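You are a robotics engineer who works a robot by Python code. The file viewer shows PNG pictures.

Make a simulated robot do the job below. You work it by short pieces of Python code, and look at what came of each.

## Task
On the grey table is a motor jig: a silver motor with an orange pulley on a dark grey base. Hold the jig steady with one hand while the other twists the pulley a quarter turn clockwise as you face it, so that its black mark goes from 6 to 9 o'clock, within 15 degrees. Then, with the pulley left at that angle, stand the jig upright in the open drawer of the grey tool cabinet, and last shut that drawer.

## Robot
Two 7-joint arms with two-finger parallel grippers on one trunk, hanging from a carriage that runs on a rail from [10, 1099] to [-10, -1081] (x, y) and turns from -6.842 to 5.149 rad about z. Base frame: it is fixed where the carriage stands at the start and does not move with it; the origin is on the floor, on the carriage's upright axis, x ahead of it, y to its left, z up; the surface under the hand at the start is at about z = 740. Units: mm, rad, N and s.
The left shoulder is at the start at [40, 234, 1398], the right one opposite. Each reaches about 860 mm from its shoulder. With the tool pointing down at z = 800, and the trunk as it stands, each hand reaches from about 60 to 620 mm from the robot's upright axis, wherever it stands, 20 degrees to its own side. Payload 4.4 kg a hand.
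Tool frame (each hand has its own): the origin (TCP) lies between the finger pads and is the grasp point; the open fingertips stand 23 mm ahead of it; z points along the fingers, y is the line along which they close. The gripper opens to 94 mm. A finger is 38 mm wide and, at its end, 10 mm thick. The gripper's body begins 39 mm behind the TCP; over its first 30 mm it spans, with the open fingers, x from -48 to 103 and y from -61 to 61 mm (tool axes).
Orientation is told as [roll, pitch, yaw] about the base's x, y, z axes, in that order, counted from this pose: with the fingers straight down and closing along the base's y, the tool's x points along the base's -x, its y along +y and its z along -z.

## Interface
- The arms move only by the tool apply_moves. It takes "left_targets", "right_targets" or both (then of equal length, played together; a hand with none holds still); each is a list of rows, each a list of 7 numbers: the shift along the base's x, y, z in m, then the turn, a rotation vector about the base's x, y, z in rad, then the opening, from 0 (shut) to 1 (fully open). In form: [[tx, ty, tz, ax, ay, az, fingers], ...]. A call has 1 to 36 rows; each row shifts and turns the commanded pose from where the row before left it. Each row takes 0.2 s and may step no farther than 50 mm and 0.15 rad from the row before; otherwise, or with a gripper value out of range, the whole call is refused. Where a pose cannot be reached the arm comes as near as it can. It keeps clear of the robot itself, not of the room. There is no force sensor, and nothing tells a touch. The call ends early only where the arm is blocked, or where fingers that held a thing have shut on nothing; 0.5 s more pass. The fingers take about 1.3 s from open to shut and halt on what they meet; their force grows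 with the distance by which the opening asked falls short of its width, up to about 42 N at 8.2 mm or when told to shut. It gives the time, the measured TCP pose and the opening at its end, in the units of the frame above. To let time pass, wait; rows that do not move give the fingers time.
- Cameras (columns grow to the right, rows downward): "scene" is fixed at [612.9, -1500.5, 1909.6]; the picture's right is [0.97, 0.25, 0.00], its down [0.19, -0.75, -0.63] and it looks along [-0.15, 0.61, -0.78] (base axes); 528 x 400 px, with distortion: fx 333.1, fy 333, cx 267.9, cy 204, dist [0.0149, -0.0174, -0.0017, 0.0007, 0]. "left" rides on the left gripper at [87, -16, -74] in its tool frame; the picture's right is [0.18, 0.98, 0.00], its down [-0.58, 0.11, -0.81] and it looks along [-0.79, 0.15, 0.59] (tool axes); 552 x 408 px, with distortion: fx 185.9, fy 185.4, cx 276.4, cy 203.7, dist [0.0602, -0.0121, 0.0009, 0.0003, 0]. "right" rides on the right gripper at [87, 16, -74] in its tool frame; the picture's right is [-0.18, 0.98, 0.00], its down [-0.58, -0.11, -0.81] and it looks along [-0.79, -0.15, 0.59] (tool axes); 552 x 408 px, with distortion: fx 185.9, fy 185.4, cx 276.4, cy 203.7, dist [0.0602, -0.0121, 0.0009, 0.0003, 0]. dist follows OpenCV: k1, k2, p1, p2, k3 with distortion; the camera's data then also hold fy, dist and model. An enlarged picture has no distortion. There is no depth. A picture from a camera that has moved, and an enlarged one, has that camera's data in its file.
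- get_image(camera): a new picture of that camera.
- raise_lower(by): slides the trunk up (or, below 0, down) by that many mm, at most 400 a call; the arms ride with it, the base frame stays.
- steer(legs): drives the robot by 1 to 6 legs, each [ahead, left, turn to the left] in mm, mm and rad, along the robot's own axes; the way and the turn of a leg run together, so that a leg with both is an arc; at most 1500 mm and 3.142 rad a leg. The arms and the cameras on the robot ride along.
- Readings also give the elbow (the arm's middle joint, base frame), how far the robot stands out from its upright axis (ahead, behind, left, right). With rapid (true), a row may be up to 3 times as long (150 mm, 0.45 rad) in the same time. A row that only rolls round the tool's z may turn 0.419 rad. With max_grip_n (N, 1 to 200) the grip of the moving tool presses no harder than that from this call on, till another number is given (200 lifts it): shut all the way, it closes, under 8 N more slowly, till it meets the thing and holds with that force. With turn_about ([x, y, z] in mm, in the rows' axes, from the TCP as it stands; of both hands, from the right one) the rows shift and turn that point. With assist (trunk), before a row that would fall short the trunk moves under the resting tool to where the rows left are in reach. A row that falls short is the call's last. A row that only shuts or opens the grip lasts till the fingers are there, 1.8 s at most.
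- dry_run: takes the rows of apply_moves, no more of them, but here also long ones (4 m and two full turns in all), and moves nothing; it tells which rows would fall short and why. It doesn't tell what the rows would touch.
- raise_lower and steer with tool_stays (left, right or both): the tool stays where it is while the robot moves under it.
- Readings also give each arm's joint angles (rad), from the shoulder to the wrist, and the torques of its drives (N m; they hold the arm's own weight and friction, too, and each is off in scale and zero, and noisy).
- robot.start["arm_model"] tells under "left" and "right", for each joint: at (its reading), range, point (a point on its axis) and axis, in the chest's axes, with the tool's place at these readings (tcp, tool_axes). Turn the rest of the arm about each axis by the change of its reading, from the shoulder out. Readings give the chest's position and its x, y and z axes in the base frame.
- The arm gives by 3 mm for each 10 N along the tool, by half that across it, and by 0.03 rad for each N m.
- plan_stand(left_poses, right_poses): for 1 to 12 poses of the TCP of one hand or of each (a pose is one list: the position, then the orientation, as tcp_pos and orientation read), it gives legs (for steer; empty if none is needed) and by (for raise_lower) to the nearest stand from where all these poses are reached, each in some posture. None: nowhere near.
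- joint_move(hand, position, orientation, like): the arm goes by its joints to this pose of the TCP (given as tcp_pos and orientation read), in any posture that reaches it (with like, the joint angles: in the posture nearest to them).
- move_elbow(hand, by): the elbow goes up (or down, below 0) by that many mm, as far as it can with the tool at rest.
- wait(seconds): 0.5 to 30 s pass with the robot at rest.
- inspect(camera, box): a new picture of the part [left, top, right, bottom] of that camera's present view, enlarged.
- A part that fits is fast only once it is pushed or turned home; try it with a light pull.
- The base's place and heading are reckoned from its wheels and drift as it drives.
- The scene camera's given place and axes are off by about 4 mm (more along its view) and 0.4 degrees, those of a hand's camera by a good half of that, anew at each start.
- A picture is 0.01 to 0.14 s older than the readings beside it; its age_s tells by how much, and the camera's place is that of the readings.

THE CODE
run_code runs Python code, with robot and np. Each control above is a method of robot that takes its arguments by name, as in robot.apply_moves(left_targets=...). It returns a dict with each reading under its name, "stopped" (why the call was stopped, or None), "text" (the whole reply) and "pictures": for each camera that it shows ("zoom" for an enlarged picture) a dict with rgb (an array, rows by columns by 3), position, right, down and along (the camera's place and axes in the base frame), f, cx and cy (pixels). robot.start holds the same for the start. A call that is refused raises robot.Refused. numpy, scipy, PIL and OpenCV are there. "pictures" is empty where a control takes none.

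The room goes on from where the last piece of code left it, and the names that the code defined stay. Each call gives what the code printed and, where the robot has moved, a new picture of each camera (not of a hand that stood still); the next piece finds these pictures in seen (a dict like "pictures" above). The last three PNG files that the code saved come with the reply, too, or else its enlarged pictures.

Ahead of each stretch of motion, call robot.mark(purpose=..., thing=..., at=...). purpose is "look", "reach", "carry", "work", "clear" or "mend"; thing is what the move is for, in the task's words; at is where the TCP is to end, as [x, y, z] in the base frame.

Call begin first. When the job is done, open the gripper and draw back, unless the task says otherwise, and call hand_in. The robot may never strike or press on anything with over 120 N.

Request:
begin()

```text
The code runs in /workdir/runs/start0.
time_s: 0.0
left_tcp_pos: [380.3, -19.9, 980.6]
left_orientation: [0.0, -0.001, 0.0]
left_gripper_width: 93.6
left_joint angles: [0.19, -0.12, -0.646, 1.765, 0.023, -1.988, 0.665]
left_joint torques: [13.61, -9.43, -1.47, 4.95, -0.06, 0.04, -0.03]
left_elbow: [133.1, 170.7, 1042.9]
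right_tcp_pos: [418.8, -420.5, 1039.4]
right_orientation: [-0.001, 0.002, 0.001]
right_gripper_width: 93.9
right_joint angles: [0.251, 1.031, -0.436, 1.876, 1.031, -1.6, 0.483]
right_joint torques: [11.07, 13.94, 8.17, 2.74, 0.07, -0.08, 0.04]
right_elbow: [119.3, -549.4, 1209.9]
trunk travel left (down, up): [-535.0, 235.0]
robot x, y, heading: [-0.3, -0.6, 0.001]
stands out: [471.0, 94.0, 298.0, 632.0]
chest position: [0.1, 0.1, 1398.4]
chest axes: [[1.0, 0.0, 0.0], [0.0, 1.0, 0.0], [0.0, 0.0, 1.0]]
at 0 s; pictures: scene, right, left
```

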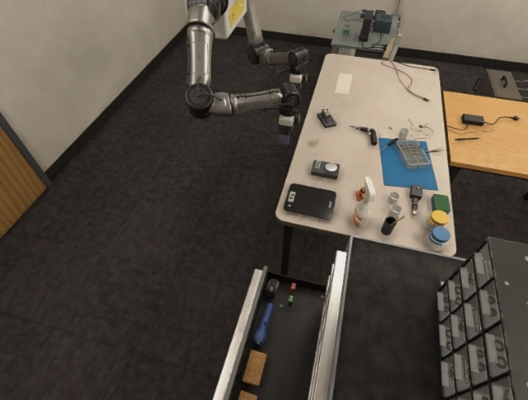

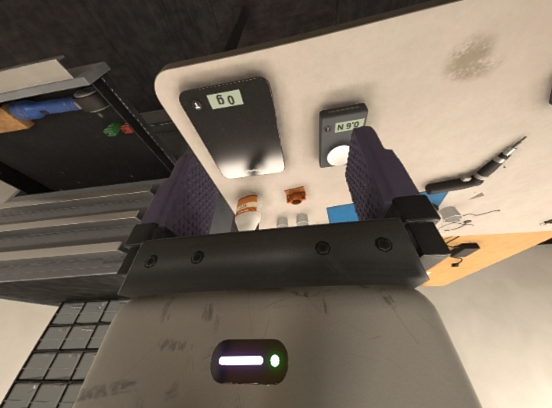

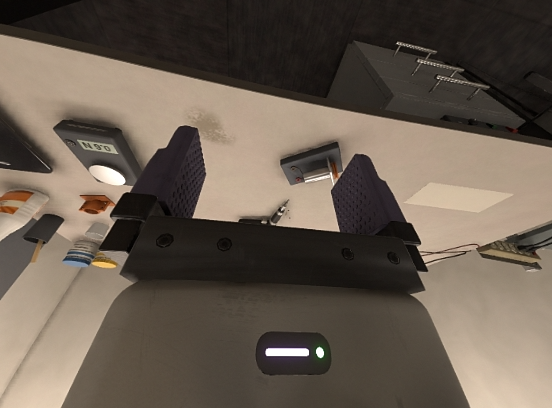

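```python
import numpy as np, cv2
from PIL import Image
print(robot.start.keys())
print(robot.start["arm_model"])
for k,v in robot.start['pictures'].items():
    print(k,{a:(b if a!='rgb' else b.shape) for a,b in v.items()})
r=robot.inspect(camera='scene',box=[300,95,355,140]); z1=r['pictures']['zoom']
r=robot.inspect(camera='left',box=[265,125,355,195]); z2=r['pictures']['zoom']
r=robot.inspect(camera='scene',box=[200,230,420,400]); z3=r['pictures']['zoom']
print({a:(b if a!='rgb' else b.shape) for a,b in z1.items()})
```

```text
dict_keys(['stopped', 'text', 'time_s', 'left_tcp_pos', 'left_orientation', 'left_gripper_width', 'left_joint angles', 'left_joint torques', 'left_elbow', 'right_tcp_pos', 'right_orientation', 'right_gripper_width', 'right_joint angles', 'right_joint torques', 'right_elbow', 'trunk travel left (down, up)', 'robot x, y, heading', 'stands out', 'chest position', 'chest axes', 'pictures', 'arm_model'])
{'left': {'at': [0.19042, -0.1199, -0.64612, 1.76435, 0.02217, -1.9881, 0.66427], 'range': [[-1.15192, 2.96706], [-0.40143, 2.56563], [-2.56563, 2.56563], [0.03491, 2.51327], [-2.86234, 2.86234], [-2.00713, 2.00713], [-3.00197, 3.00197]], 'point': [[40.0, 161.4, 0.0], [40.0, 234.4, 0.0], [61.1, 220.9, -109.5], [134.5, 170.9, -358.1], [219.9, 104.9, -344.5], [379.2, -19.8, -254.8], [379.2, -19.8, -309.8]], 'axis': [[0.0, -1.0, 0.0], [0.9819, 0.0, 0.1894], [-0.188, 0.1196, 0.9749], [-0.6092, -0.7927, -0.0203], [-0.7198, 0.5636, -0.4053], [-0.6165, -0.7874, 0.0], [0.0, 0.0, 1.0]], 'slides': [False, False, False, False, False, False, False], 'tcp': [379.2, -19.8, -416.8], 'tool_axes': [[-1.0, 0.0001, 0.0], [0.0001, 1.0, 0.0], [0.0, 0.0, -1.0]]}, 'right': {'at': [0.25098, 1.03114, -0.43598, 1.87623, 1.03114, -1.60082, 0.48293], 'range': [[-1.15192, 2.96706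], [-0.40143, 2.56563], [-2.56563, 2.56563], [0.03491, 2.51327], [-2.86234, 2.86234], [-2.00713, 2.00713], [-3.00197, 3.00197]], 'point': [[40.0, -161.4, 0.0], [40.0, -234.3, 0.0], [54.3, -330.7, -55.9], [118.0, -548.9, -190.3], [223.1, -524.0, -203.2], [419.0, -421.1, -196.7], [419.0, -421.1, -251.7]], 'axis': [[0.0, -1.0, 0.0], [-0.9687, 0.0, -0.2483], [0.1276, -0.8579, -0.4977], [0.216, -0.4657, 0.8582], [0.8849, 0.4649, 0.0296], [0.4651, -0.8853, 0.0012], [0.0002, -0.0012, -1.0]], 'slides': [False, False, False, False, False, False, False], 'tcp': [419.0, -421.3, -358.7], 'tool_axes': [[-1.0, -0.0008, -0.0002], [-0.0008, 1.0, -0.0012], [0.0002, -0.0012, -1.0]]}}
scene {'position': array([  612.9, -1500.5,  1909.6]), 'right': array([0.9692, 0.2462, 0.    ]), 'down': array([ 0.1917, -0.7546, -0.6276]), 'along': array([-0.1545,  0.6083, -0.7786]), 'f': 333.1, 'cx': 267.9, 'cy': 204.0, 'fy': 333.0, 'dist': array([ 0.0149, -0.0174, -0.0017,  0.0007,  0.    ]), 'model': 'radial', 'age_s': 0.101, 'rgb': (400, 528, 3)}
right {'position': array([ 332.3, -404.7, 1115.3]), 'right': array([ 0.1827,  0.9832, -0.001 ]), 'down': array([ 0.5818, -0.1072,  0.8063]), 'along': array([ 0.7926, -0.1479, -0.5915]), 'f': 185.9, 'cx': 276.4, 'cy': 203.7, 'fy': 185.4, 'dist': array([ 0.0602, -0.0121,  0.0009,  0.0003,  0.    ]), 'model': 'radial', 'age_s': 0.023, 'rgb': (408, 552, 3)}
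left {'position': array([ 291.7,  -34.3, 1055.3]), 'right': array([-1.842e-01,  9.829e-01, -6.000e-04]), 'down': array([0.5809, 0.1094, 0.8066]), 'along': array([ 0.7928,  0.1483, -0.5911]), 'f': 185.9, 'cx': 276.4, 'cy': 203.7, 'fy': 185.4, 'dist': array([ 0.0602, -0.0121,  0.0009,  0.0003,  0.    ]), 'model': 'radial', 'age_s': 0.052, 'rgb': (408, 552, 3)}
{'position': array([  612.9, -1500.5,  1909.6]), 'right': array([0.9692, 0.2462, 0.    ]), 'down': array([ 0.1917, -0.7546, -0.6276]), 'along': array([-0.1545,  0.6083, -0.7786]), 'f': 2961.7, 'cx': -264.3, 'cy': 966.5, 'age_s': 0.101, 'rgb': (399, 528, 3)}
at 0 s; pictures: 002_zoom.png, 003_zoom.png, 004_zoom.png
```

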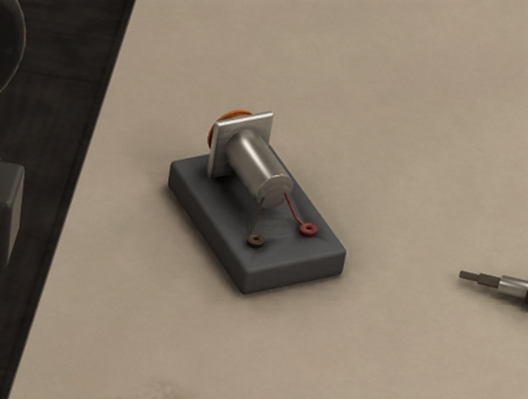

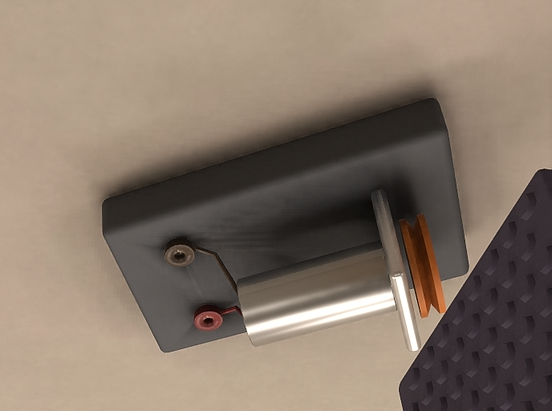

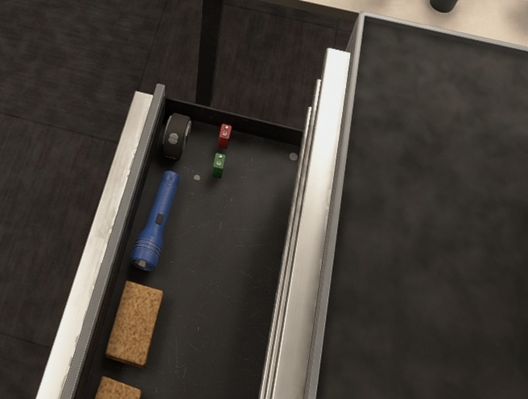

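```python
from scipy.spatial.transform import Rotation as Rot
np.set_printoptions(precision=3,suppress=True)
def ray(p,u,v):
    f=p['f'];fy=p.get('fy',f)
    if p.get('dist') is not None:
        K=np.array([[f,0,p['cx']],[0,fy,p['cy']],[0,0,1]])
        x,y=cv2.undistortPoints(np.array([[[u,v]]],float),K,np.array(p['dist'],float))[0,0]
    else: x=(u-p['cx'])/f;y=(v-p['cy'])/fy
    d=np.array(p['right'])*x+np.array(p['down'])*y+np.array(p['along'])
    return np.array(p['position'],float),d/np.linalg.norm(d)
def onz(p,u,v,z):
    o,d=ray(p,u,v);return o+d*(z-o[2])/d[2]
def onplane(p,u,v,pt,n):
    o,d=ray(p,u,v);return o+d*np.dot(np.array(pt)-o,n)/np.dot(d,n)
def tri(*obs):
    A=np.zeros((3,3));b=np.zeros(3);rs=[]
    for p,u,v in obs:
        o,d=ray(p,u,v);M=np.eye(3)-np.outer(d,d);A+=M;b+=M@o;rs.append((o,M))
    X=np.linalg.solve(A,b)
    return X,[round(float(np.linalg.norm(M@(X-o))),1) for o,M in rs]
def proj(p,X):
    X=np.atleast_2d(np.array(X,float))-np.array(p['position'])
    c=np.stack([X@p['right'],X@p['down'],X@p['along']],1)
    f=p['f'];fy=p.get('fy',f)
    K=np.array([[f,0,p['cx']],[0,fy,p['cy']],[0,0,1]])
    d=np.array(p['dist'],float) if p.get('dist') is not None else np.zeros(5)
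    return cv2.projectPoints(c,np.zeros(3),np.zeros(3),K,d)[0][:,0]
def save(p,name,s=2):
    im=p['rgb'] if isinstance(p,dict) else p
    Image.fromarray(cv2.resize(np.asarray(im).astype(np.uint8),None,fx=s,fy=s,interpolation=cv2.INTER_CUBIC)).save(name)
def zoom(cam,box): return robot.inspect(camera=cam,box=box)['pictures']['zoom']
print('red',tri((z1,309,229),(z2,208,320)))
print('blk',tri((z1,256,240),(z2,180,256)))
print('base top near back',tri((z1,245,275),(z2,103,232)))
print('base top far back',tri((z1,346,251),(z2,163,351)))
print('base top near front',tri((z1,171,163),(z2,447,132)))
print('base bot near back',tri((z1,245,294),(z2,103,203)))
print('plate top near',tri((z1,217,126),(z2,395,275)))
print('plate top far',tri((z1,272,114),(z2,412,350)))
print('motor back centre',tri((z1,275,190),(z2,244,312)))
z4=zoom('right',[0,40,200,240])
z5=zoom('scene',[270,40,470,260])
save(z4,'a.png');save(z5,'b.png');save(robot.start['pictures']['scene'],'c.png')
```

```text
red (array([587.626,  70.227, 755.319]), [3.8, 3.8])
blk (array([557.141,  51.013, 755.163]), [3.8, 3.8])
base top near back (array([555.401,  21.995, 749.806]), [4.1, 4.1])
base top far back (array([612.659,  58.741, 751.503]), [3.6, 3.6])
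base top near front (array([492.627, 125.724, 748.66 ]), [4.0, 4.0])
base bot near back (array([556.721,  22.883, 733.742]), [3.0, 3.0])
plate top near (array([518.918, 110.742, 792.128]), [4.1, 4.1])
plate top far (array([550.607, 130.486, 793.388]), [4.2, 4.2])
motor back centre (array([562.02 ,  75.276, 775.601]), [2.9, 2.9])
at 0 s; pictures: a.png, b.png, c.png
```

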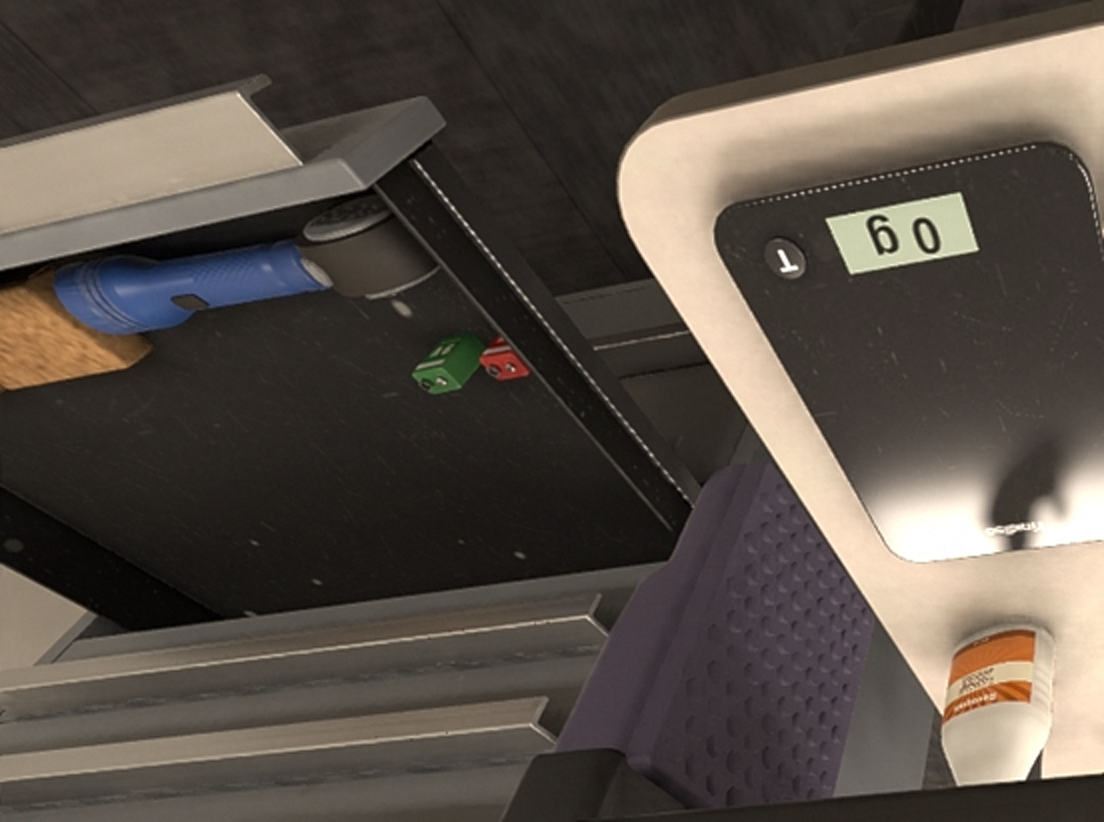

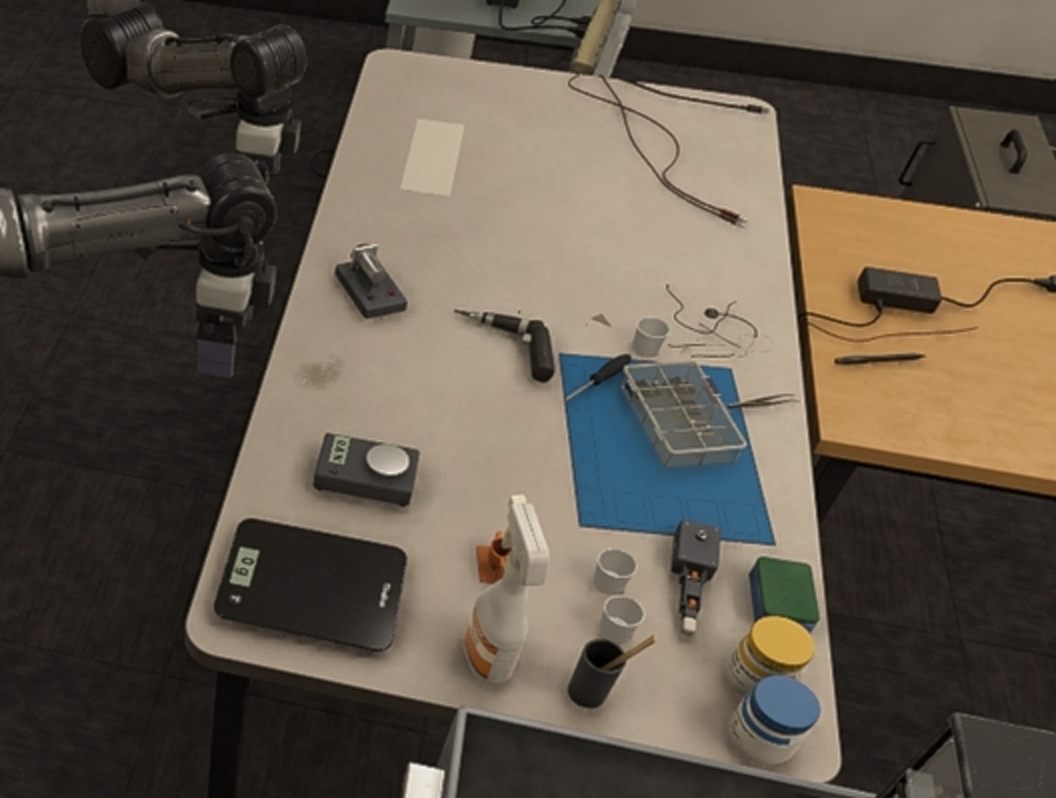

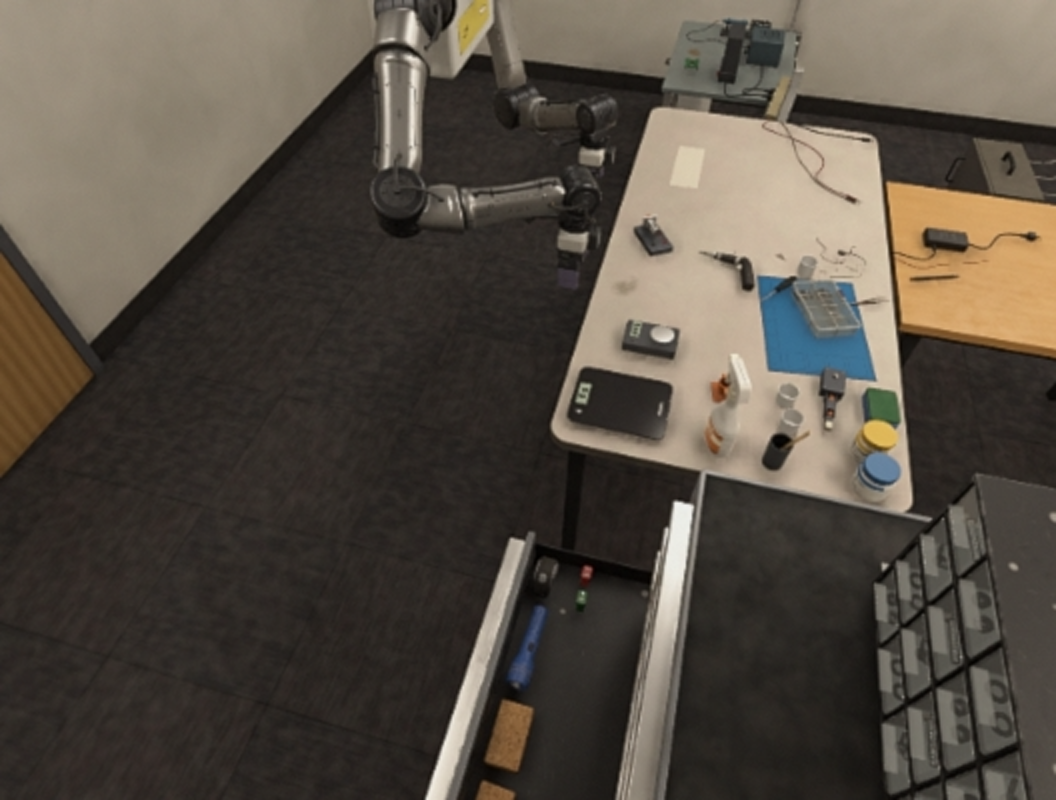

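```python
z6=zoom('left',[305,135,350,190])
z7=zoom('scene',[260,60,330,150])
z8=zoom('left',[100,100,260,260])
save(z6,'a.png');save(z7,'b.png');save(z8,'c.png')
print(z6['f'],z2['f'])
```

```text
1396.6 1098.5
at 0 s; pictures: a.png, b.png, c.png
```

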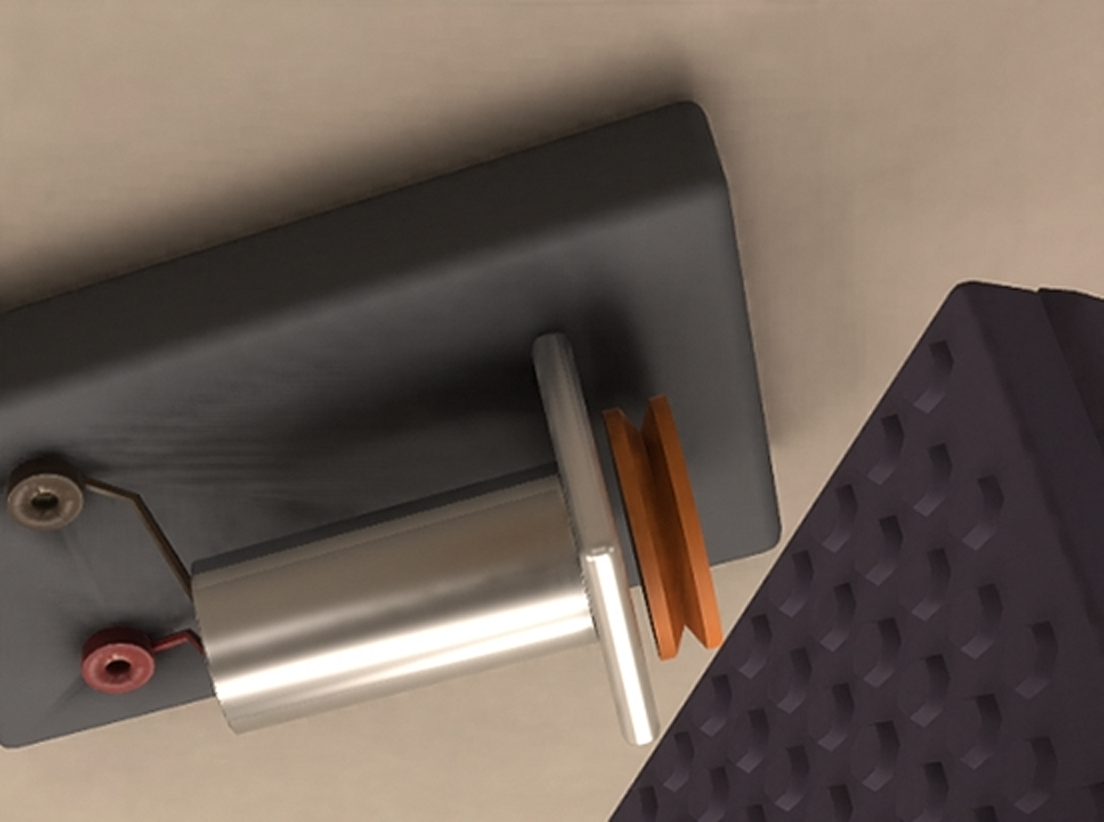

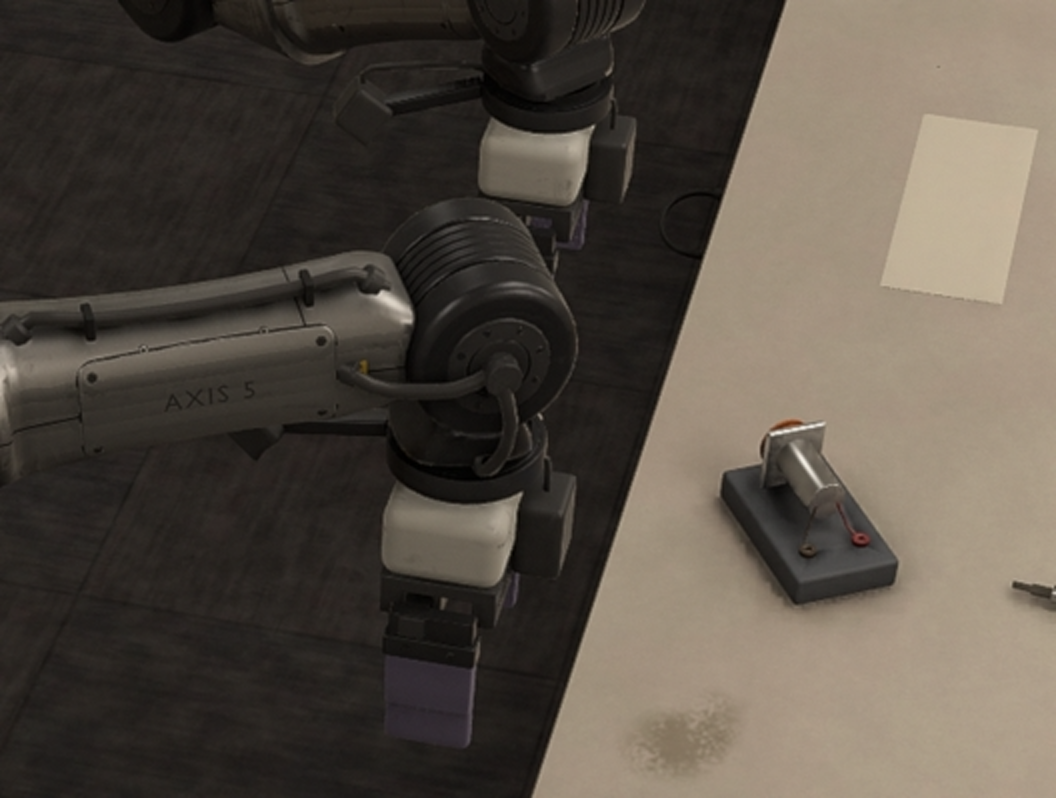

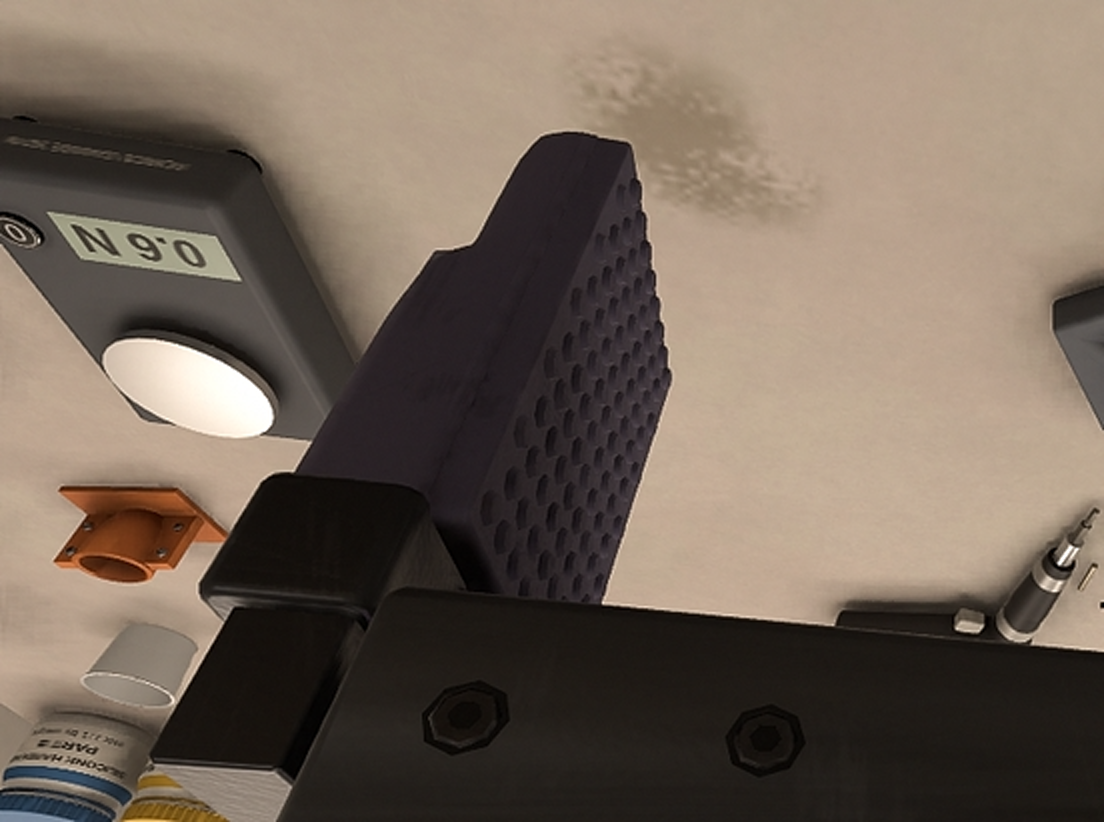

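```python
z9=zoom('right',[420,20,552,120])
z10=zoom('right',[300,90,390,180])
z11=zoom('left',[45,105,145,195])
save(z9,'a.png');save(z10,'b.png');save(z11,'c.png')
z12=zoom('right',[440,110,552,200])
z13=zoom('left',[235,180,315,240])
```

```text
at 0 s; pictures: a.png, b.png, c.png
```

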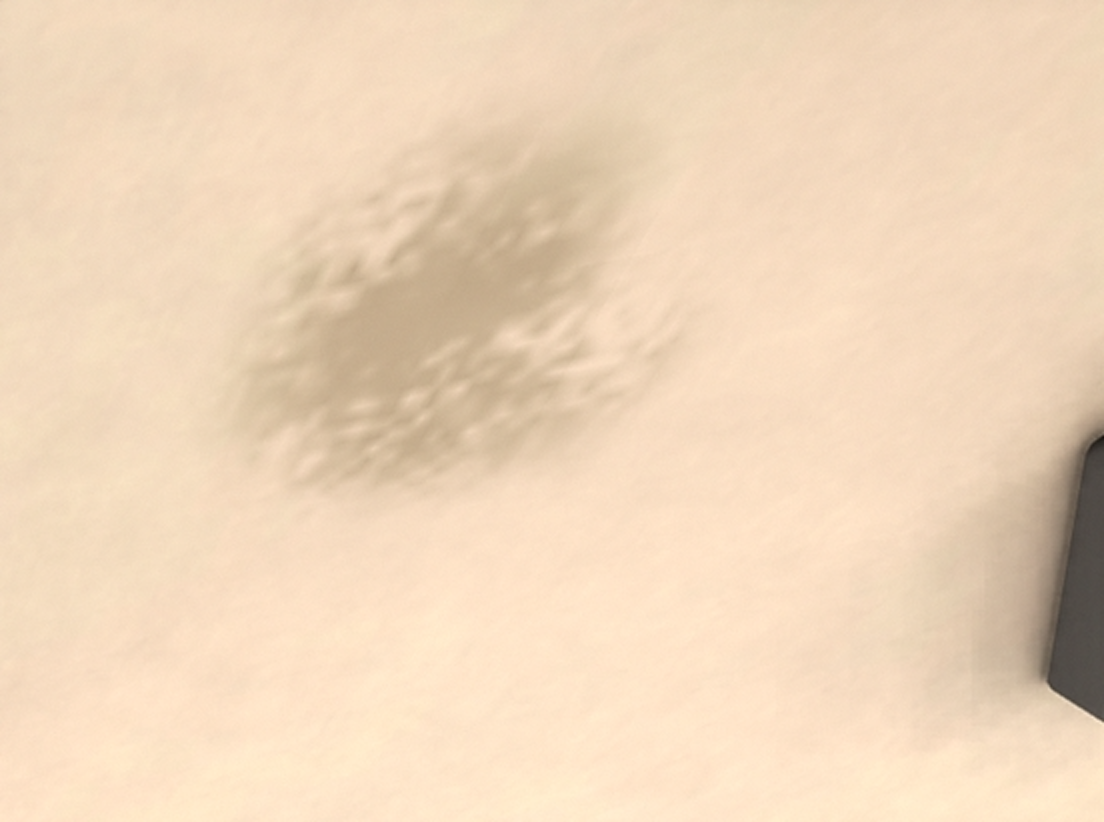

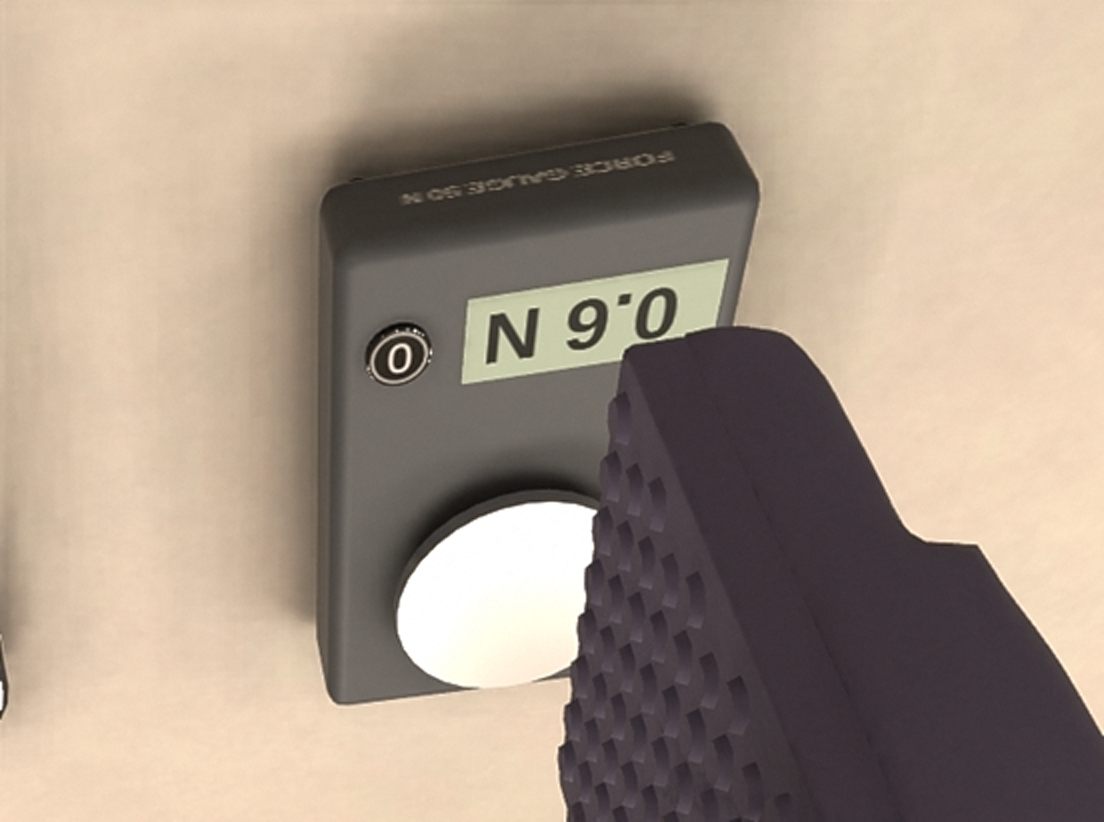

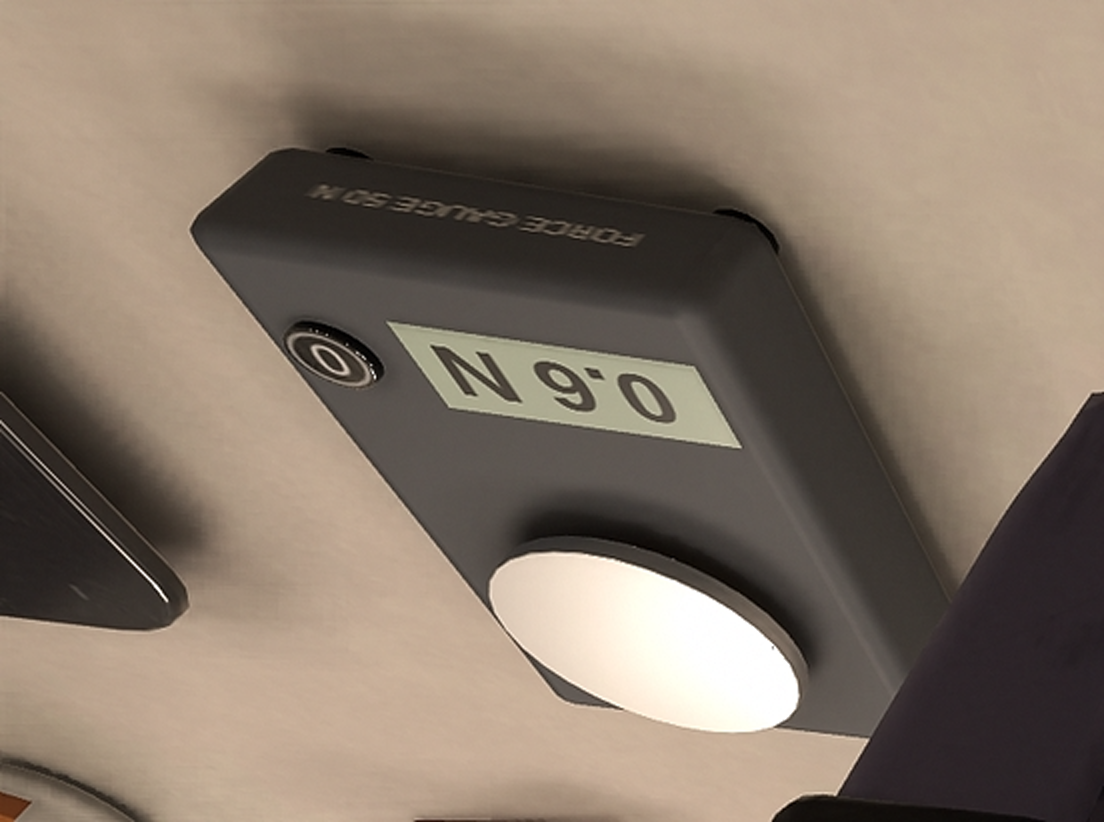

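```python
print(tri((z10,625/2,299/2),(z11,598/2,374/2)))
print(tri((z10,469/2,299/2),(z11,387/2,322/2)))
print(tri((z10,728/2,260/2),(z11,694/2,365/2)))
print('jig corner', tri((z9,1087/2,448/2),(z2,103,203)))
print(onz(z9,1087/2,448/2,740),onz(z9,1048/2,684/2,740),onz(z2,103,203,740),onz(z2,438,98,740))
def ortho(p,x0,x1,y0,y1,z,res):
    xs=np.arange(x0,x1,res);ys=np.arange(y1,y0,-res)
    G=np.stack(np.meshgrid(xs,ys),-1);P=np.concatenate([G,np.full(G.shape[:2]+(1,),z)],-1)
    uv=proj(p,P.reshape(-1,3)).reshape(G.shape).astype(np.float32)
    return cv2.remap(np.asarray(p['rgb']).astype(np.uint8),uv[...,0],uv[...,1],cv2.INTER_LINEAR)
z14=zoom('left',[170,95,250,155])
c=onz(z9,225,150,740);print(c)
A=ortho(z9,c[0]-50,c[0]+50,c[1]-50,c[1]+50,740,0.25);B=ortho(z14,c[0]-50,c[0]+50,c[1]-50,c[1]+50,740,0.25)
save(np.hstack([A,B]),'a.png',1.5)
```

```text
(array([ 558.383, -296.649,  771.975]), [0.1, 0.1])
(array([ 552.254, -329.232,  772.251]), [0.0, 0.0])
(array([ 552.633, -277.04 ,  772.399]), [0.4, 0.4])
jig corner (array([552.915,  23.141, 742.679]), [0.2, 0.2])
[554.693  26.376 740.   ] [611.558  62.646 740.   ] [554.934  23.581 740.   ] [490.203 124.635 740.   ]
[ 501.157 -120.164  740.   ]
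at 0 s; pictures: a.png
```

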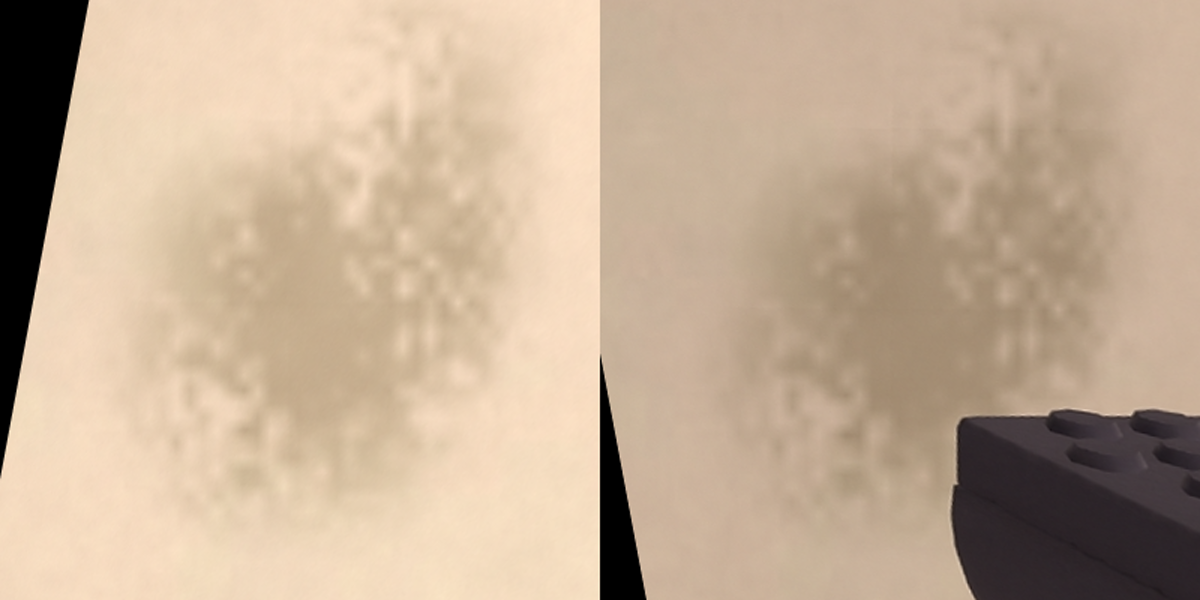

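```python
ZT=740.5
P0=onz(z2,101,200,ZT+0.5);P1=onz(z2,439,95,ZT+0.5)
a=(P1-P0)/np.linalg.norm(P1-P0);up=np.array([0,0,1.]);b=np.cross(up,a)
print(P0,P1,np.linalg.norm(P1-P0),np.degrees(np.arctan2(a[1],a[0])))
O=(P0+P1)/2-35*b;O[2]=ZT
JR=np.stack([a,b,up],1)
J=lambda X:(np.array(X)-O)@JR
W=lambda x:O+np.array(x)@JR.T
print('top near',J(onplane(z2,102,233,P0,b)),J(onplane(z2,449,133,P0,b)))
for h in (16,18):
    print(h,'far',J(onz(z2,162,354,ZT+h)),J(onz(z2,470,275,ZT+h)))
print('plate foot',J(onz(z6,532/2,340/2,ZT+17)),J(onz(z6,568/2,331/2,ZT+17)))
for w in (19,20,21):
    print(w,'plate top',J(onplane(z6,582/2,552/2,W([0,w,0]),b)),J(onplane(z6,617/2,546/2,W([0,w,0]),b)),J(onplane(z6,626/2,746/2,W([0,-w,0]),b)),J(onplane(z6,661/2,739/2,W([0,-w,0]),b)))
# pulley silhouettes
cam=J(z6['position']);print('cam',cam)
def circ(p,uv1,uv2):
    o,d1=ray(p,*uv1);_,d2=ray(p,*uv2)
    o=J(o);d1=d1@JR;d2=d2@JR
    e1=d1/np.linalg.norm(d1[1:]);e2=d2/np.linalg.norm(d2[1:]);m=(e1+e2)/2
    C=o+m*(-o[1]/m[1]);r=np.linalg.norm((C-o)[1:])*np.sin(np.arccos(e1[1:]@e2[1:])/2)
    return C,r
print('pulley back',circ(z6,(603/2,411/2),(663/2,660/2)))
print('pulley front',circ(z6,(664/2,395/2),(722/2,646/2)))
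print('motor back',circ(z6,(192/2,574/2),(235/2,734/2)))
print('motor front',circ(z6,(555/2,476/2),(596/2,645/2)))
print(O,a,b)
```

```text
[552.859  22.397 741.   ] [488.426 123.943 741.   ] 120.2629873510149 122.3961753633463
top near [-59.957  35.     18.208] [59.554 35.    20.281]
16 far [-61.041 -36.363  16.   ] [ 59.646 -37.106  16.   ]
18 far [-60.419 -34.206  18.   ] [ 59.46  -34.944  18.   ]
plate foot [32.103 17.115 17.   ] [36.868 16.866 17.   ]
19 plate top [32.094 19.    59.345] [36.321 19.    59.897] [ 31.891 -19.     60.145] [ 36.489 -19.     60.411]
20 plate top [32.093 20.    60.302] [36.305 20.    60.852] [ 31.891 -20.     59.31 ] [ 36.504 -20.     59.577]
21 plate top [32.093 21.    61.259] [36.288 21.    61.807] [ 31.891 -21.     58.474] [ 36.519 -21.     58.742]
cam [ 31.917 285.89  314.8  ]
pulley back (array([38.931,  0.   , 40.734]), np.float64(17.055085861181603))
pulley front (array([46.733,  0.   , 40.911]), np.float64(17.038048980637324))
motor back (array([-18.862,   0.   ,  41.929]), np.float64(11.533513455507347))
motor front (array([31.046,  0.   , 42.414]), np.float64(11.631864964587173))
[550.195  91.922 740.5  ] [-0.536  0.844  0.   ] [-0.844 -0.536  0.   ]
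at 0 s; pictures: none, as the robot has not moved
```

```python
R0=np.diag([-1.,1,-1])
def R_of(o): return Rot.from_euler('xyz',o).as_matrix()@R0
def o_of(R): return Rot.from_matrix(R@R0.T).as_euler('xyz')
def rv(v): return Rot.from_rotvec(v).as_matrix()
def pose(p,R): return [float(x) for x in list(p)+list(o_of(R))]
def left_pose(th,over=4,s=57.5,back=0):
    C=W([s,0,41]);Rm=np.stack([a,-b,-up],1)
    R=rv(-a*np.radians(th))@Rm
    return C-R[:,2]*(23-over+back),R
def right_pose(tilt=25,s=-42,h=32,back=0):
    Rm=np.stack([-a,b,-up],1);R=rv(-b*np.radians(tilt))@Rm
    return W([s,0,h])-R[:,2]*back,R
print(np.linalg.det(left_pose(0)[1]),np.linalg.det(right_pose()[1]),right_pose(),left_pose(-45))
LP=[pose(*left_pose(-45,back=50))]+[pose(*left_pose(t)) for t in (-45,0,45)]+[pose(*left_pose(45,back=60))]
RP=[pose(*right_pose(back=60))]+[pose(*right_pose())]*4
r=robot.plan_stand(left_poses=LP,right_poses=RP);print(r['text'])
print('green',tri((z3,219,160),(z4,436/2,381/2)))
print('red',tri((z3,225,131),(z4,504/2,366/2)))
print('spot',tri((z3,197,177.5),(z4,402/2,308/2)))
print('front top corner in',tri((z3,165,86),(z4,366/2,189/2)))
print('front top corner out',tri((z3,157,85),(z4,340/2,159/2)))
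print('handle corner',tri((z3,136,92),(z4,240/2,92/2)))
```

```text
0.9999999999999998 0.9999999999999999 (array([572.698,  56.459, 772.5  ]), array([[ 0.486, -0.844, -0.226],
       [-0.765, -0.536,  0.357],
       [-0.423,  0.   , -0.906]])) (array([530.732, 147.671, 794.935]), array([[-0.536,  0.597, -0.597],
       [ 0.844,  0.379, -0.379],
       [-0.   , -0.707, -0.707]]))
legs: [[1.3, 141.2, 0.0]]
by: -500.0
green (array([ 568.5  , -943.393,  617.114]), [1.7, 1.7])
red (array([ 567.697, -887.437,  615.783]), [1.7, 1.7])
spot (array([ 535.502, -965.224,  571.625]), [1.3, 1.3])
front top corner in (array([ 446.003, -844.594,  648.074]), [0.8, 0.8])
front top corner out (array([ 431.325, -845.566,  646.812]), [0.7, 0.7])
handle corner (array([ 397.535, -867.591,  644.958]), [0.2, 0.2])
at 0 s; pictures: scene
```

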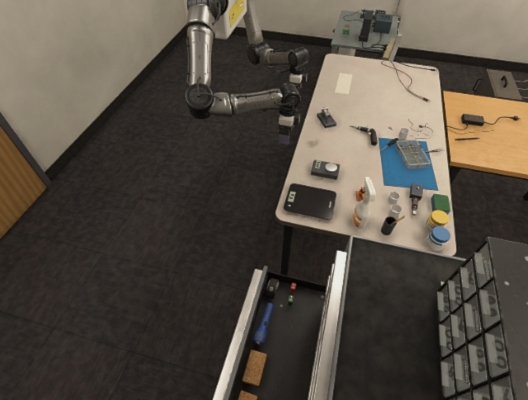

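```python
from scipy.optimize import least_squares
AM=robot.start['arm_model']
def rodr(ax,t):
    K=np.array([[0,-ax[2],ax[1]],[ax[2],0,-ax[0]],[-ax[1],ax[0],0]]);return np.eye(3)+np.sin(t)*K+(1-np.cos(t))*K@K
for h in AM:
    m=AM[h]
    m['A']=np.array(m['axis'])/np.linalg.norm(m['axis'],axis=1)[:,None];m['P']=np.array(m['point']);m['Rg']=np.array(m['range'])
def fk(h,q):
    m=AM[h];R=np.eye(3);t=np.zeros(3);pts=[];axs=[]
    for i in range(7):
        pts.append(R@m['P'][i]+t);axs.append(R@m['A'][i])
        Ri=rodr(m['A'][i],q[i]-m['at'][i]);t=t+R@(m['P'][i]-Ri@m['P'][i]);R=R@Ri
    return R@np.array(m['tcp'])+t,R@np.array(m['tool_axes']).T,np.array(pts),np.array(axs)
def ik(h,p,R,stand,q0,marg=0.03,it=80):
    y,z,hd=stand;Rc=rv([0,0,hd]);c=np.array([y*0.0092,y,z])
    p=Rc.T@(p-c);R=Rc.T@R;q=np.array(q0,float);Rg=AM[h]['Rg'];lo=Rg[:,0]+marg;hi=Rg[:,1]-marg
    q=np.clip(q,lo,hi)
    for k in range(it):
        x,Rx,P,A=fk(h,q);e=np.r_[(p-x)/300,Rot.from_matrix(R@Rx.T).as_rotvec()]
        if np.linalg.norm(e)<1e-4:break
        Jm=np.vstack([np.cross(A,x-P).T/300,A.T]);act=np.ones(7)
        for _ in range(3):
            Ja=Jm*act;dq=Ja.T@np.linalg.solve(Ja@Ja.T+1e-3*np.eye(6),e)
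            bad=((q<=lo)&(dq<0))|((q>=hi)&(dq>0))
            if not bad.any():break
            act[bad]=0
        dq*=min(1,0.3/max(1e-9,np.abs(dq).max()));q=np.clip(q+dq,lo,hi)
    return q,np.linalg.norm(e),P@Rc.T+c
qL0=robot.start['left_joint angles'];qR0=robot.start['right_joint angles']
for hd in (0,-0.3,-0.6):
  for y in (0,150,300,450):
    for z in (1300,1200,1100):
        st=(y,z,hd);q=qL0;out=[]
        for t in (0,-22,-45,-22,0,22,45):
            q,e,P=ik('left',*left_pose(t),st,q)
            if t in(-45,45):out.append((round(e,3),round(q[3],2),round(q[5],2)))
        q,e,P=ik('right',*right_pose(),st,qR0)
        print(st,np.array(out).ravel(),'R',round(e,3),q[[3,5,6]])
```

```text
(0, 1300, 0) [ 0.011  0.11  -1.7    0.432  0.06  -0.92 ] R 0.081 [ 0.365 -1.191 -1.767]
(0, 1200, 0) [ 0.    0.92 -1.98  0.    1.75 -1.7 ] R 0.0 [ 0.734 -1.385 -1.53 ]
(0, 1100, 0) [ 0.    1.17 -1.98  0.    1.94 -1.87] R 0.0 [ 1.026 -1.559 -1.326]
(150, 1300, 0) [ 0.091  0.12  -1.61   0.381  0.06  -0.85 ] R 0.0 [ 0.583 -1.296 -1.875]
(150, 1200, 0) [ 0.    0.72 -1.94  0.    1.46 -1.76] R 0.0 [ 1.041 -1.487 -1.591]
(150, 1100, 0) [ 0.    1.03 -1.98  0.    1.66 -1.97] R 0.0 [ 1.268 -1.654 -1.418]
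(300, 1300, 0) [ 0.234  0.42  -1.42   0.131  0.64  -1.44 ] R 0.0 [ 0.622 -1.372 -2.073]
(300, 1200, 0) [ 0.078  0.19  -1.52   0.     0.89  -1.62 ] R 0.0 [ 1.062 -1.553 -1.805]
(300, 1100, 0) [ 0.    0.46 -1.82  0.    1.15 -1.89] R 0.0 [ 1.286 -1.718 -1.635]
(450, 1300, 0) [ 0.458  0.39  -1.13   0.568  0.82  -1.49 ] R 0.047 [ 0.365 -1.429 -2.412]
(450, 1200, 0) [ 0.36   0.46  -1.22   0.583  0.9   -1.76 ] R 0.0 [ 0.82  -1.606 -2.143]
(450, 1100, 0) [ 0.293  0.52  -1.3    0.649  0.94  -1.92 ] R 0.0 [ 1.089 -1.776 -1.958]
(0, 1300, -0.3) [ 0.    0.96 -1.87  0.    1.68 -1.52] R 0.25 [ 0.361 -1.043 -1.768]
(0, 1200, -0.3) [ 0.    1.3  -1.98  0.    1.96 -1.78] R 0.134 [ 0.437 -1.186 -1.68 ]
(0, 1100, -0.3) [ 0.    1.51 -1.98  0.    2.17 -1.98] R 0.041 [ 0.539 -1.345 -1.591]
(150, 1300, -0.3) [ 0.    0.82 -1.78  0.    1.42 -1.65] R 0.161 [ 0.408 -1.304 -1.957]
(150, 1200, -0.3) [ 0.    1.2  -1.98  0.    1.7  -1.91] R 0.0 [ 0.196 -1.403 -2.027]
(150, 1100, -0.3) [ 0.    1.42 -1.95  0.    1.9  -1.98] R 0.0 [ 0.801 -1.624 -1.664]
(300, 1300, -0.3) [ 0.052  0.06  -1.47   0.31   0.06  -1.04 ] R 0.157 [ 0.065 -1.325 -2.335]
(300, 1200, -0.3) [ 0.    0.83 -1.85  0.    1.24 -1.86] R 0.0 [ 0.372 -1.508 -2.141]
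(300, 1100, -0.3) [ 0.    1.11 -1.9   0.    1.45 -1.98] R 0.0 [ 0.832 -1.707 -1.857]
(450, 1300, -0.3) [ 0.297  0.16  -1.31   0.635  0.13  -1.32 ] R 0.245 [ 0.065 -1.402 -2.52 ]
(450, 1200, -0.3) [ 0.147  0.36  -1.39   0.204  0.63  -1.67 ] R 0.098 [ 0.12  -1.538 -2.463]
(450, 1100, -0.3) [ 0.042  0.06  -1.59   0.786  0.06  -1.21 ] R 0.0 [ 0.468 -1.732 -2.248]
(0, 1300, -0.6) [ 0.    1.24 -1.75  0.    1.85 -1.57] R 0.612 [ 0.558 -1.185 -1.595]
(0, 1200, -0.6) [ 0.    1.54 -1.74  0.    2.14 -1.82] R 0.442 [ 0.737 -1.252 -1.515]
(0, 1100, -0.6) [ 0.    1.74 -1.6   0.    2.36 -1.98] R 0.559 [ 0.72  -1.249 -1.373]
(150, 1300, -0.6) [ 0.    1.2  -1.78  0.    1.64 -1.74] R 0.339 [ 0.42  -1.12  -1.947]
(150, 1200, -0.6) [ 0.    1.5  -1.86  0.    1.92 -1.98] R 0.239 [ 0.489 -1.254 -1.867]
(150, 1100, -0.6) [ 0.    1.7  -1.75  0.    2.13 -1.97] R 0.171 [ 0.548 -1.378 -1.79 ]
(300, 1300, -0.6) [ 0.    0.9  -1.69  0.    1.23 -1.75] R 0.36 [ 0.396 -1.413 -2.161]
(300, 1200, -0.6) [ 0.    1.26 -1.88  0.    1.53 -1.96] R 0.251 [ 0.065 -1.471 -2.293]
(300, 1100, -0.6) [ 0.    1.47 -1.81  0.    1.72 -1.98] R 0.169 [ 0.065 -1.603 -2.256]
(450, 1300, -0.6) [ 0.086  0.43  -1.48   0.081  0.06  -1.3  ] R 0.447 [ 0.375 -1.48  -2.346]
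(450, 1200, -0.6) [ 0.    0.68 -1.69  0.    0.83 -1.79] R 0.313 [ 0.065 -1.532 -2.474]
(450, 1100, -0.6) [ 0.    1.   -1.8   0.    1.1  -1.98] R 0.212 [ 0.065 -1.661 -2.445]
at 0 s; pictures: none, as the robot has not moved
```

```python
from scipy.spatial.transform import Slerp
from scipy.interpolate import PchipInterpolator
def rows_from(start,seq):
    p,R=start;out=[]
    for q,S,g in seq:
        out.append([float(x) for x in list((q-p)/1000)+list(Rot.from_matrix(S@R.T).as_rotvec())+[g]]);p,R=q,S
    return out
def cur(r,h): return np.array(r[h+'_tcp_pos'],float),R_of(r[h+'_orientation'])
last=robot.start
def shifted(P,st):
    y,z,hd=st;Rc=rv([0,0,hd]);return Rc.T@(P[0]-np.array([y*.0092,y,z]))+np.array([0,0,1398.4]),Rc.T@P[1]
for st in [(0,1190,0),(80,1190,0),(100,1200,-0.12),(100,1170,-0.15),(120,1220,-0.15)]:
    Ls=[left_pose(-30,back=60),left_pose(-45),left_pose(-22),left_pose(0),left_pose(22),left_pose(45),left_pose(45,back=60)]
    Rs=[right_pose(back=70)]+[right_pose()]*6
    r=robot.dry_run(left_targets=rows_from(cur(last,'left'),[(*shifted(P,st),0.5) for P in Ls]),right_targets=rows_from(cur(last,'right'),[(*shifted(P,st),1) for P in Rs]))
    print(st,r['text'])
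print(r.keys())
```

```text
(0, 1190, 0) every row is in reach
(80, 1190, 0) every row is in reach
(100, 1200, -0.12) every row is in reach
(100, 1170, -0.15) every row is in reach
(120, 1220, -0.15) every row is in reach
dict_keys(['stopped', 'text', 'every row is in reach', 'pictures'])
at 0 s; pictures: scene
```

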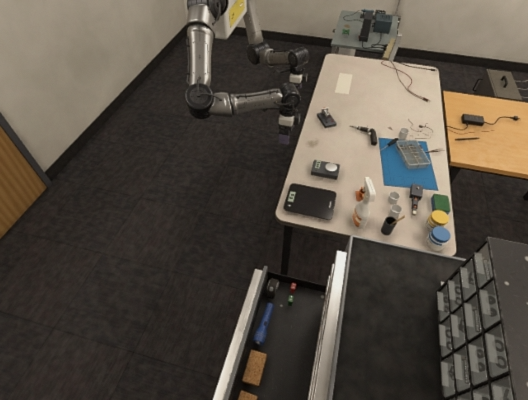

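```python
pL,RL=cur(robot.start,'left')
T=lambda X:(X-pL)@RL
for uv in [(630,143),(597,137),(560,132),(540,140),(520,165),(471,244),(436,252),(400,296),(296,470),(480,450)]:
    print(uv,T(onplane(z8,uv[0]/2,uv[1]/2,pL+RL[:,0]*19,RL[:,0])))
print(T(onplane(z8,671/2,381/2,pL-RL[:,0]*19,RL[:,0])))
print(T(z8['position']))
print('table edge',onz(robot.start['pictures']['left'],50,47,ZT),onz(robot.start['pictures']['left'],450,128,ZT))
robot.mark(purpose='reach',thing='motor jig',at=[float(x) for x in right_pose()[0]])
r=robot.steer(legs=[[-4,90,-0.1]]);print(r['text'])
r=robot.raise_lower(by=-210,tool_stays='both');print(r['text']);last=r
```

```text
(630, 143) [ 19.    -47.927  25.405]
(597, 137) [ 19.    -51.525  25.528]
(560, 132) [ 19.    -55.435  25.346]
(540, 140) [ 19.    -56.97   23.301]
(520, 165) [ 19.    -57.591  18.362]
(471, 244) [ 19.    -58.123   4.735]
(436, 252) [ 19.    -60.715   2.864]
(400, 296) [ 19.    -61.566  -3.814]
(296, 470) [ 19.    -61.688 -24.979]
(480, 450) [ 19.    -49.15  -20.835]
[-19.    -47.533  25.158]
[ 88.525 -14.4   -74.789]
table edge [ 430.607 -305.377  740.5  ] [430.929 306.718 740.5  ]
time_s: 1.5
left_tcp_pos: [375.1, 27.7, 981.9]
left_orientation: [0.0, -0.002, -0.1]
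left_gripper_width: 93.6
left_joint angles: [0.19, -0.12, -0.646, 1.765, 0.023, -1.988, 0.665]
left_joint torques: [13.95, -9.25, -1.22, 4.86, -0.04, 0.03, 0.0]
left_elbow: [153.7, 243.7, 1039.7]
right_tcp_pos: [375.2, -374.5, 1039.3]
right_orientation: [-0.001, 0.001, -0.101]
right_gripper_width: 93.9
right_joint angles: [0.251, 1.031, -0.436, 1.876, 1.031, -1.6, 0.483]
right_joint torques: [11.35, 13.63, 8.26, 2.69, 0.1, -0.13, -0.02]
right_elbow: [64.2, -471.9, 1208.8]
trunk travel left (down, up): [-535.0, 235.0]
robot x, y, heading: [0.1, 88.3, -0.1]
stands out: [471.0, 94.0, 298.0, 632.0]
chest position: [1.3, 86.5, 1397.9]
chest axes: [[0.9948, -0.1015, 0.0], [0.1015, 0.9948, -0.0002], [0.0, 0.0002, 1.0]]
time_s: 5.2
left_tcp_pos: [377.6, 30.5, 982.9]
left_orientation: [0.0, -0.002, -0.1]
left_gripper_width: 93.6
left_joint angles: [1.054, 0.201, -1.182, 2.025, 1.197, -2.012, 1.637]
left_joint torques: [22.09, -2.88, 6.32, 1.58, -0.12, 0.09, -0.05]
left_elbow: [399.0, 330.0, 1016.2]
right_tcp_pos: [375.2, -373.8, 1040.9]
right_orientation: [-0.001, 0.001, -0.101]
right_gripper_width: 93.9
right_joint angles: [0.609, 1.134, -0.326, 2.037, 1.375, -2.012, 0.623]
right_joint torques: [11.86, 12.7, 8.05, 0.66, -0.04, 0.01, -0.06]
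right_elbow: [102.3, -496.8, 1070.0]
trunk travel left (down, up): [-325.0, 445.0]
robot x, y, heading: [0.1, 88.7, -0.1]
stands out: [474.0, 94.0, 354.0, 652.0]
chest position: [1.8, 87.1, 1188.1]
chest axes: [[0.9948, -0.1016, 0.0], [0.1016, 0.9948, 0.0], [0.0, 0.0, 1.0]]
at 5 s; pictures: scene, right, left
```

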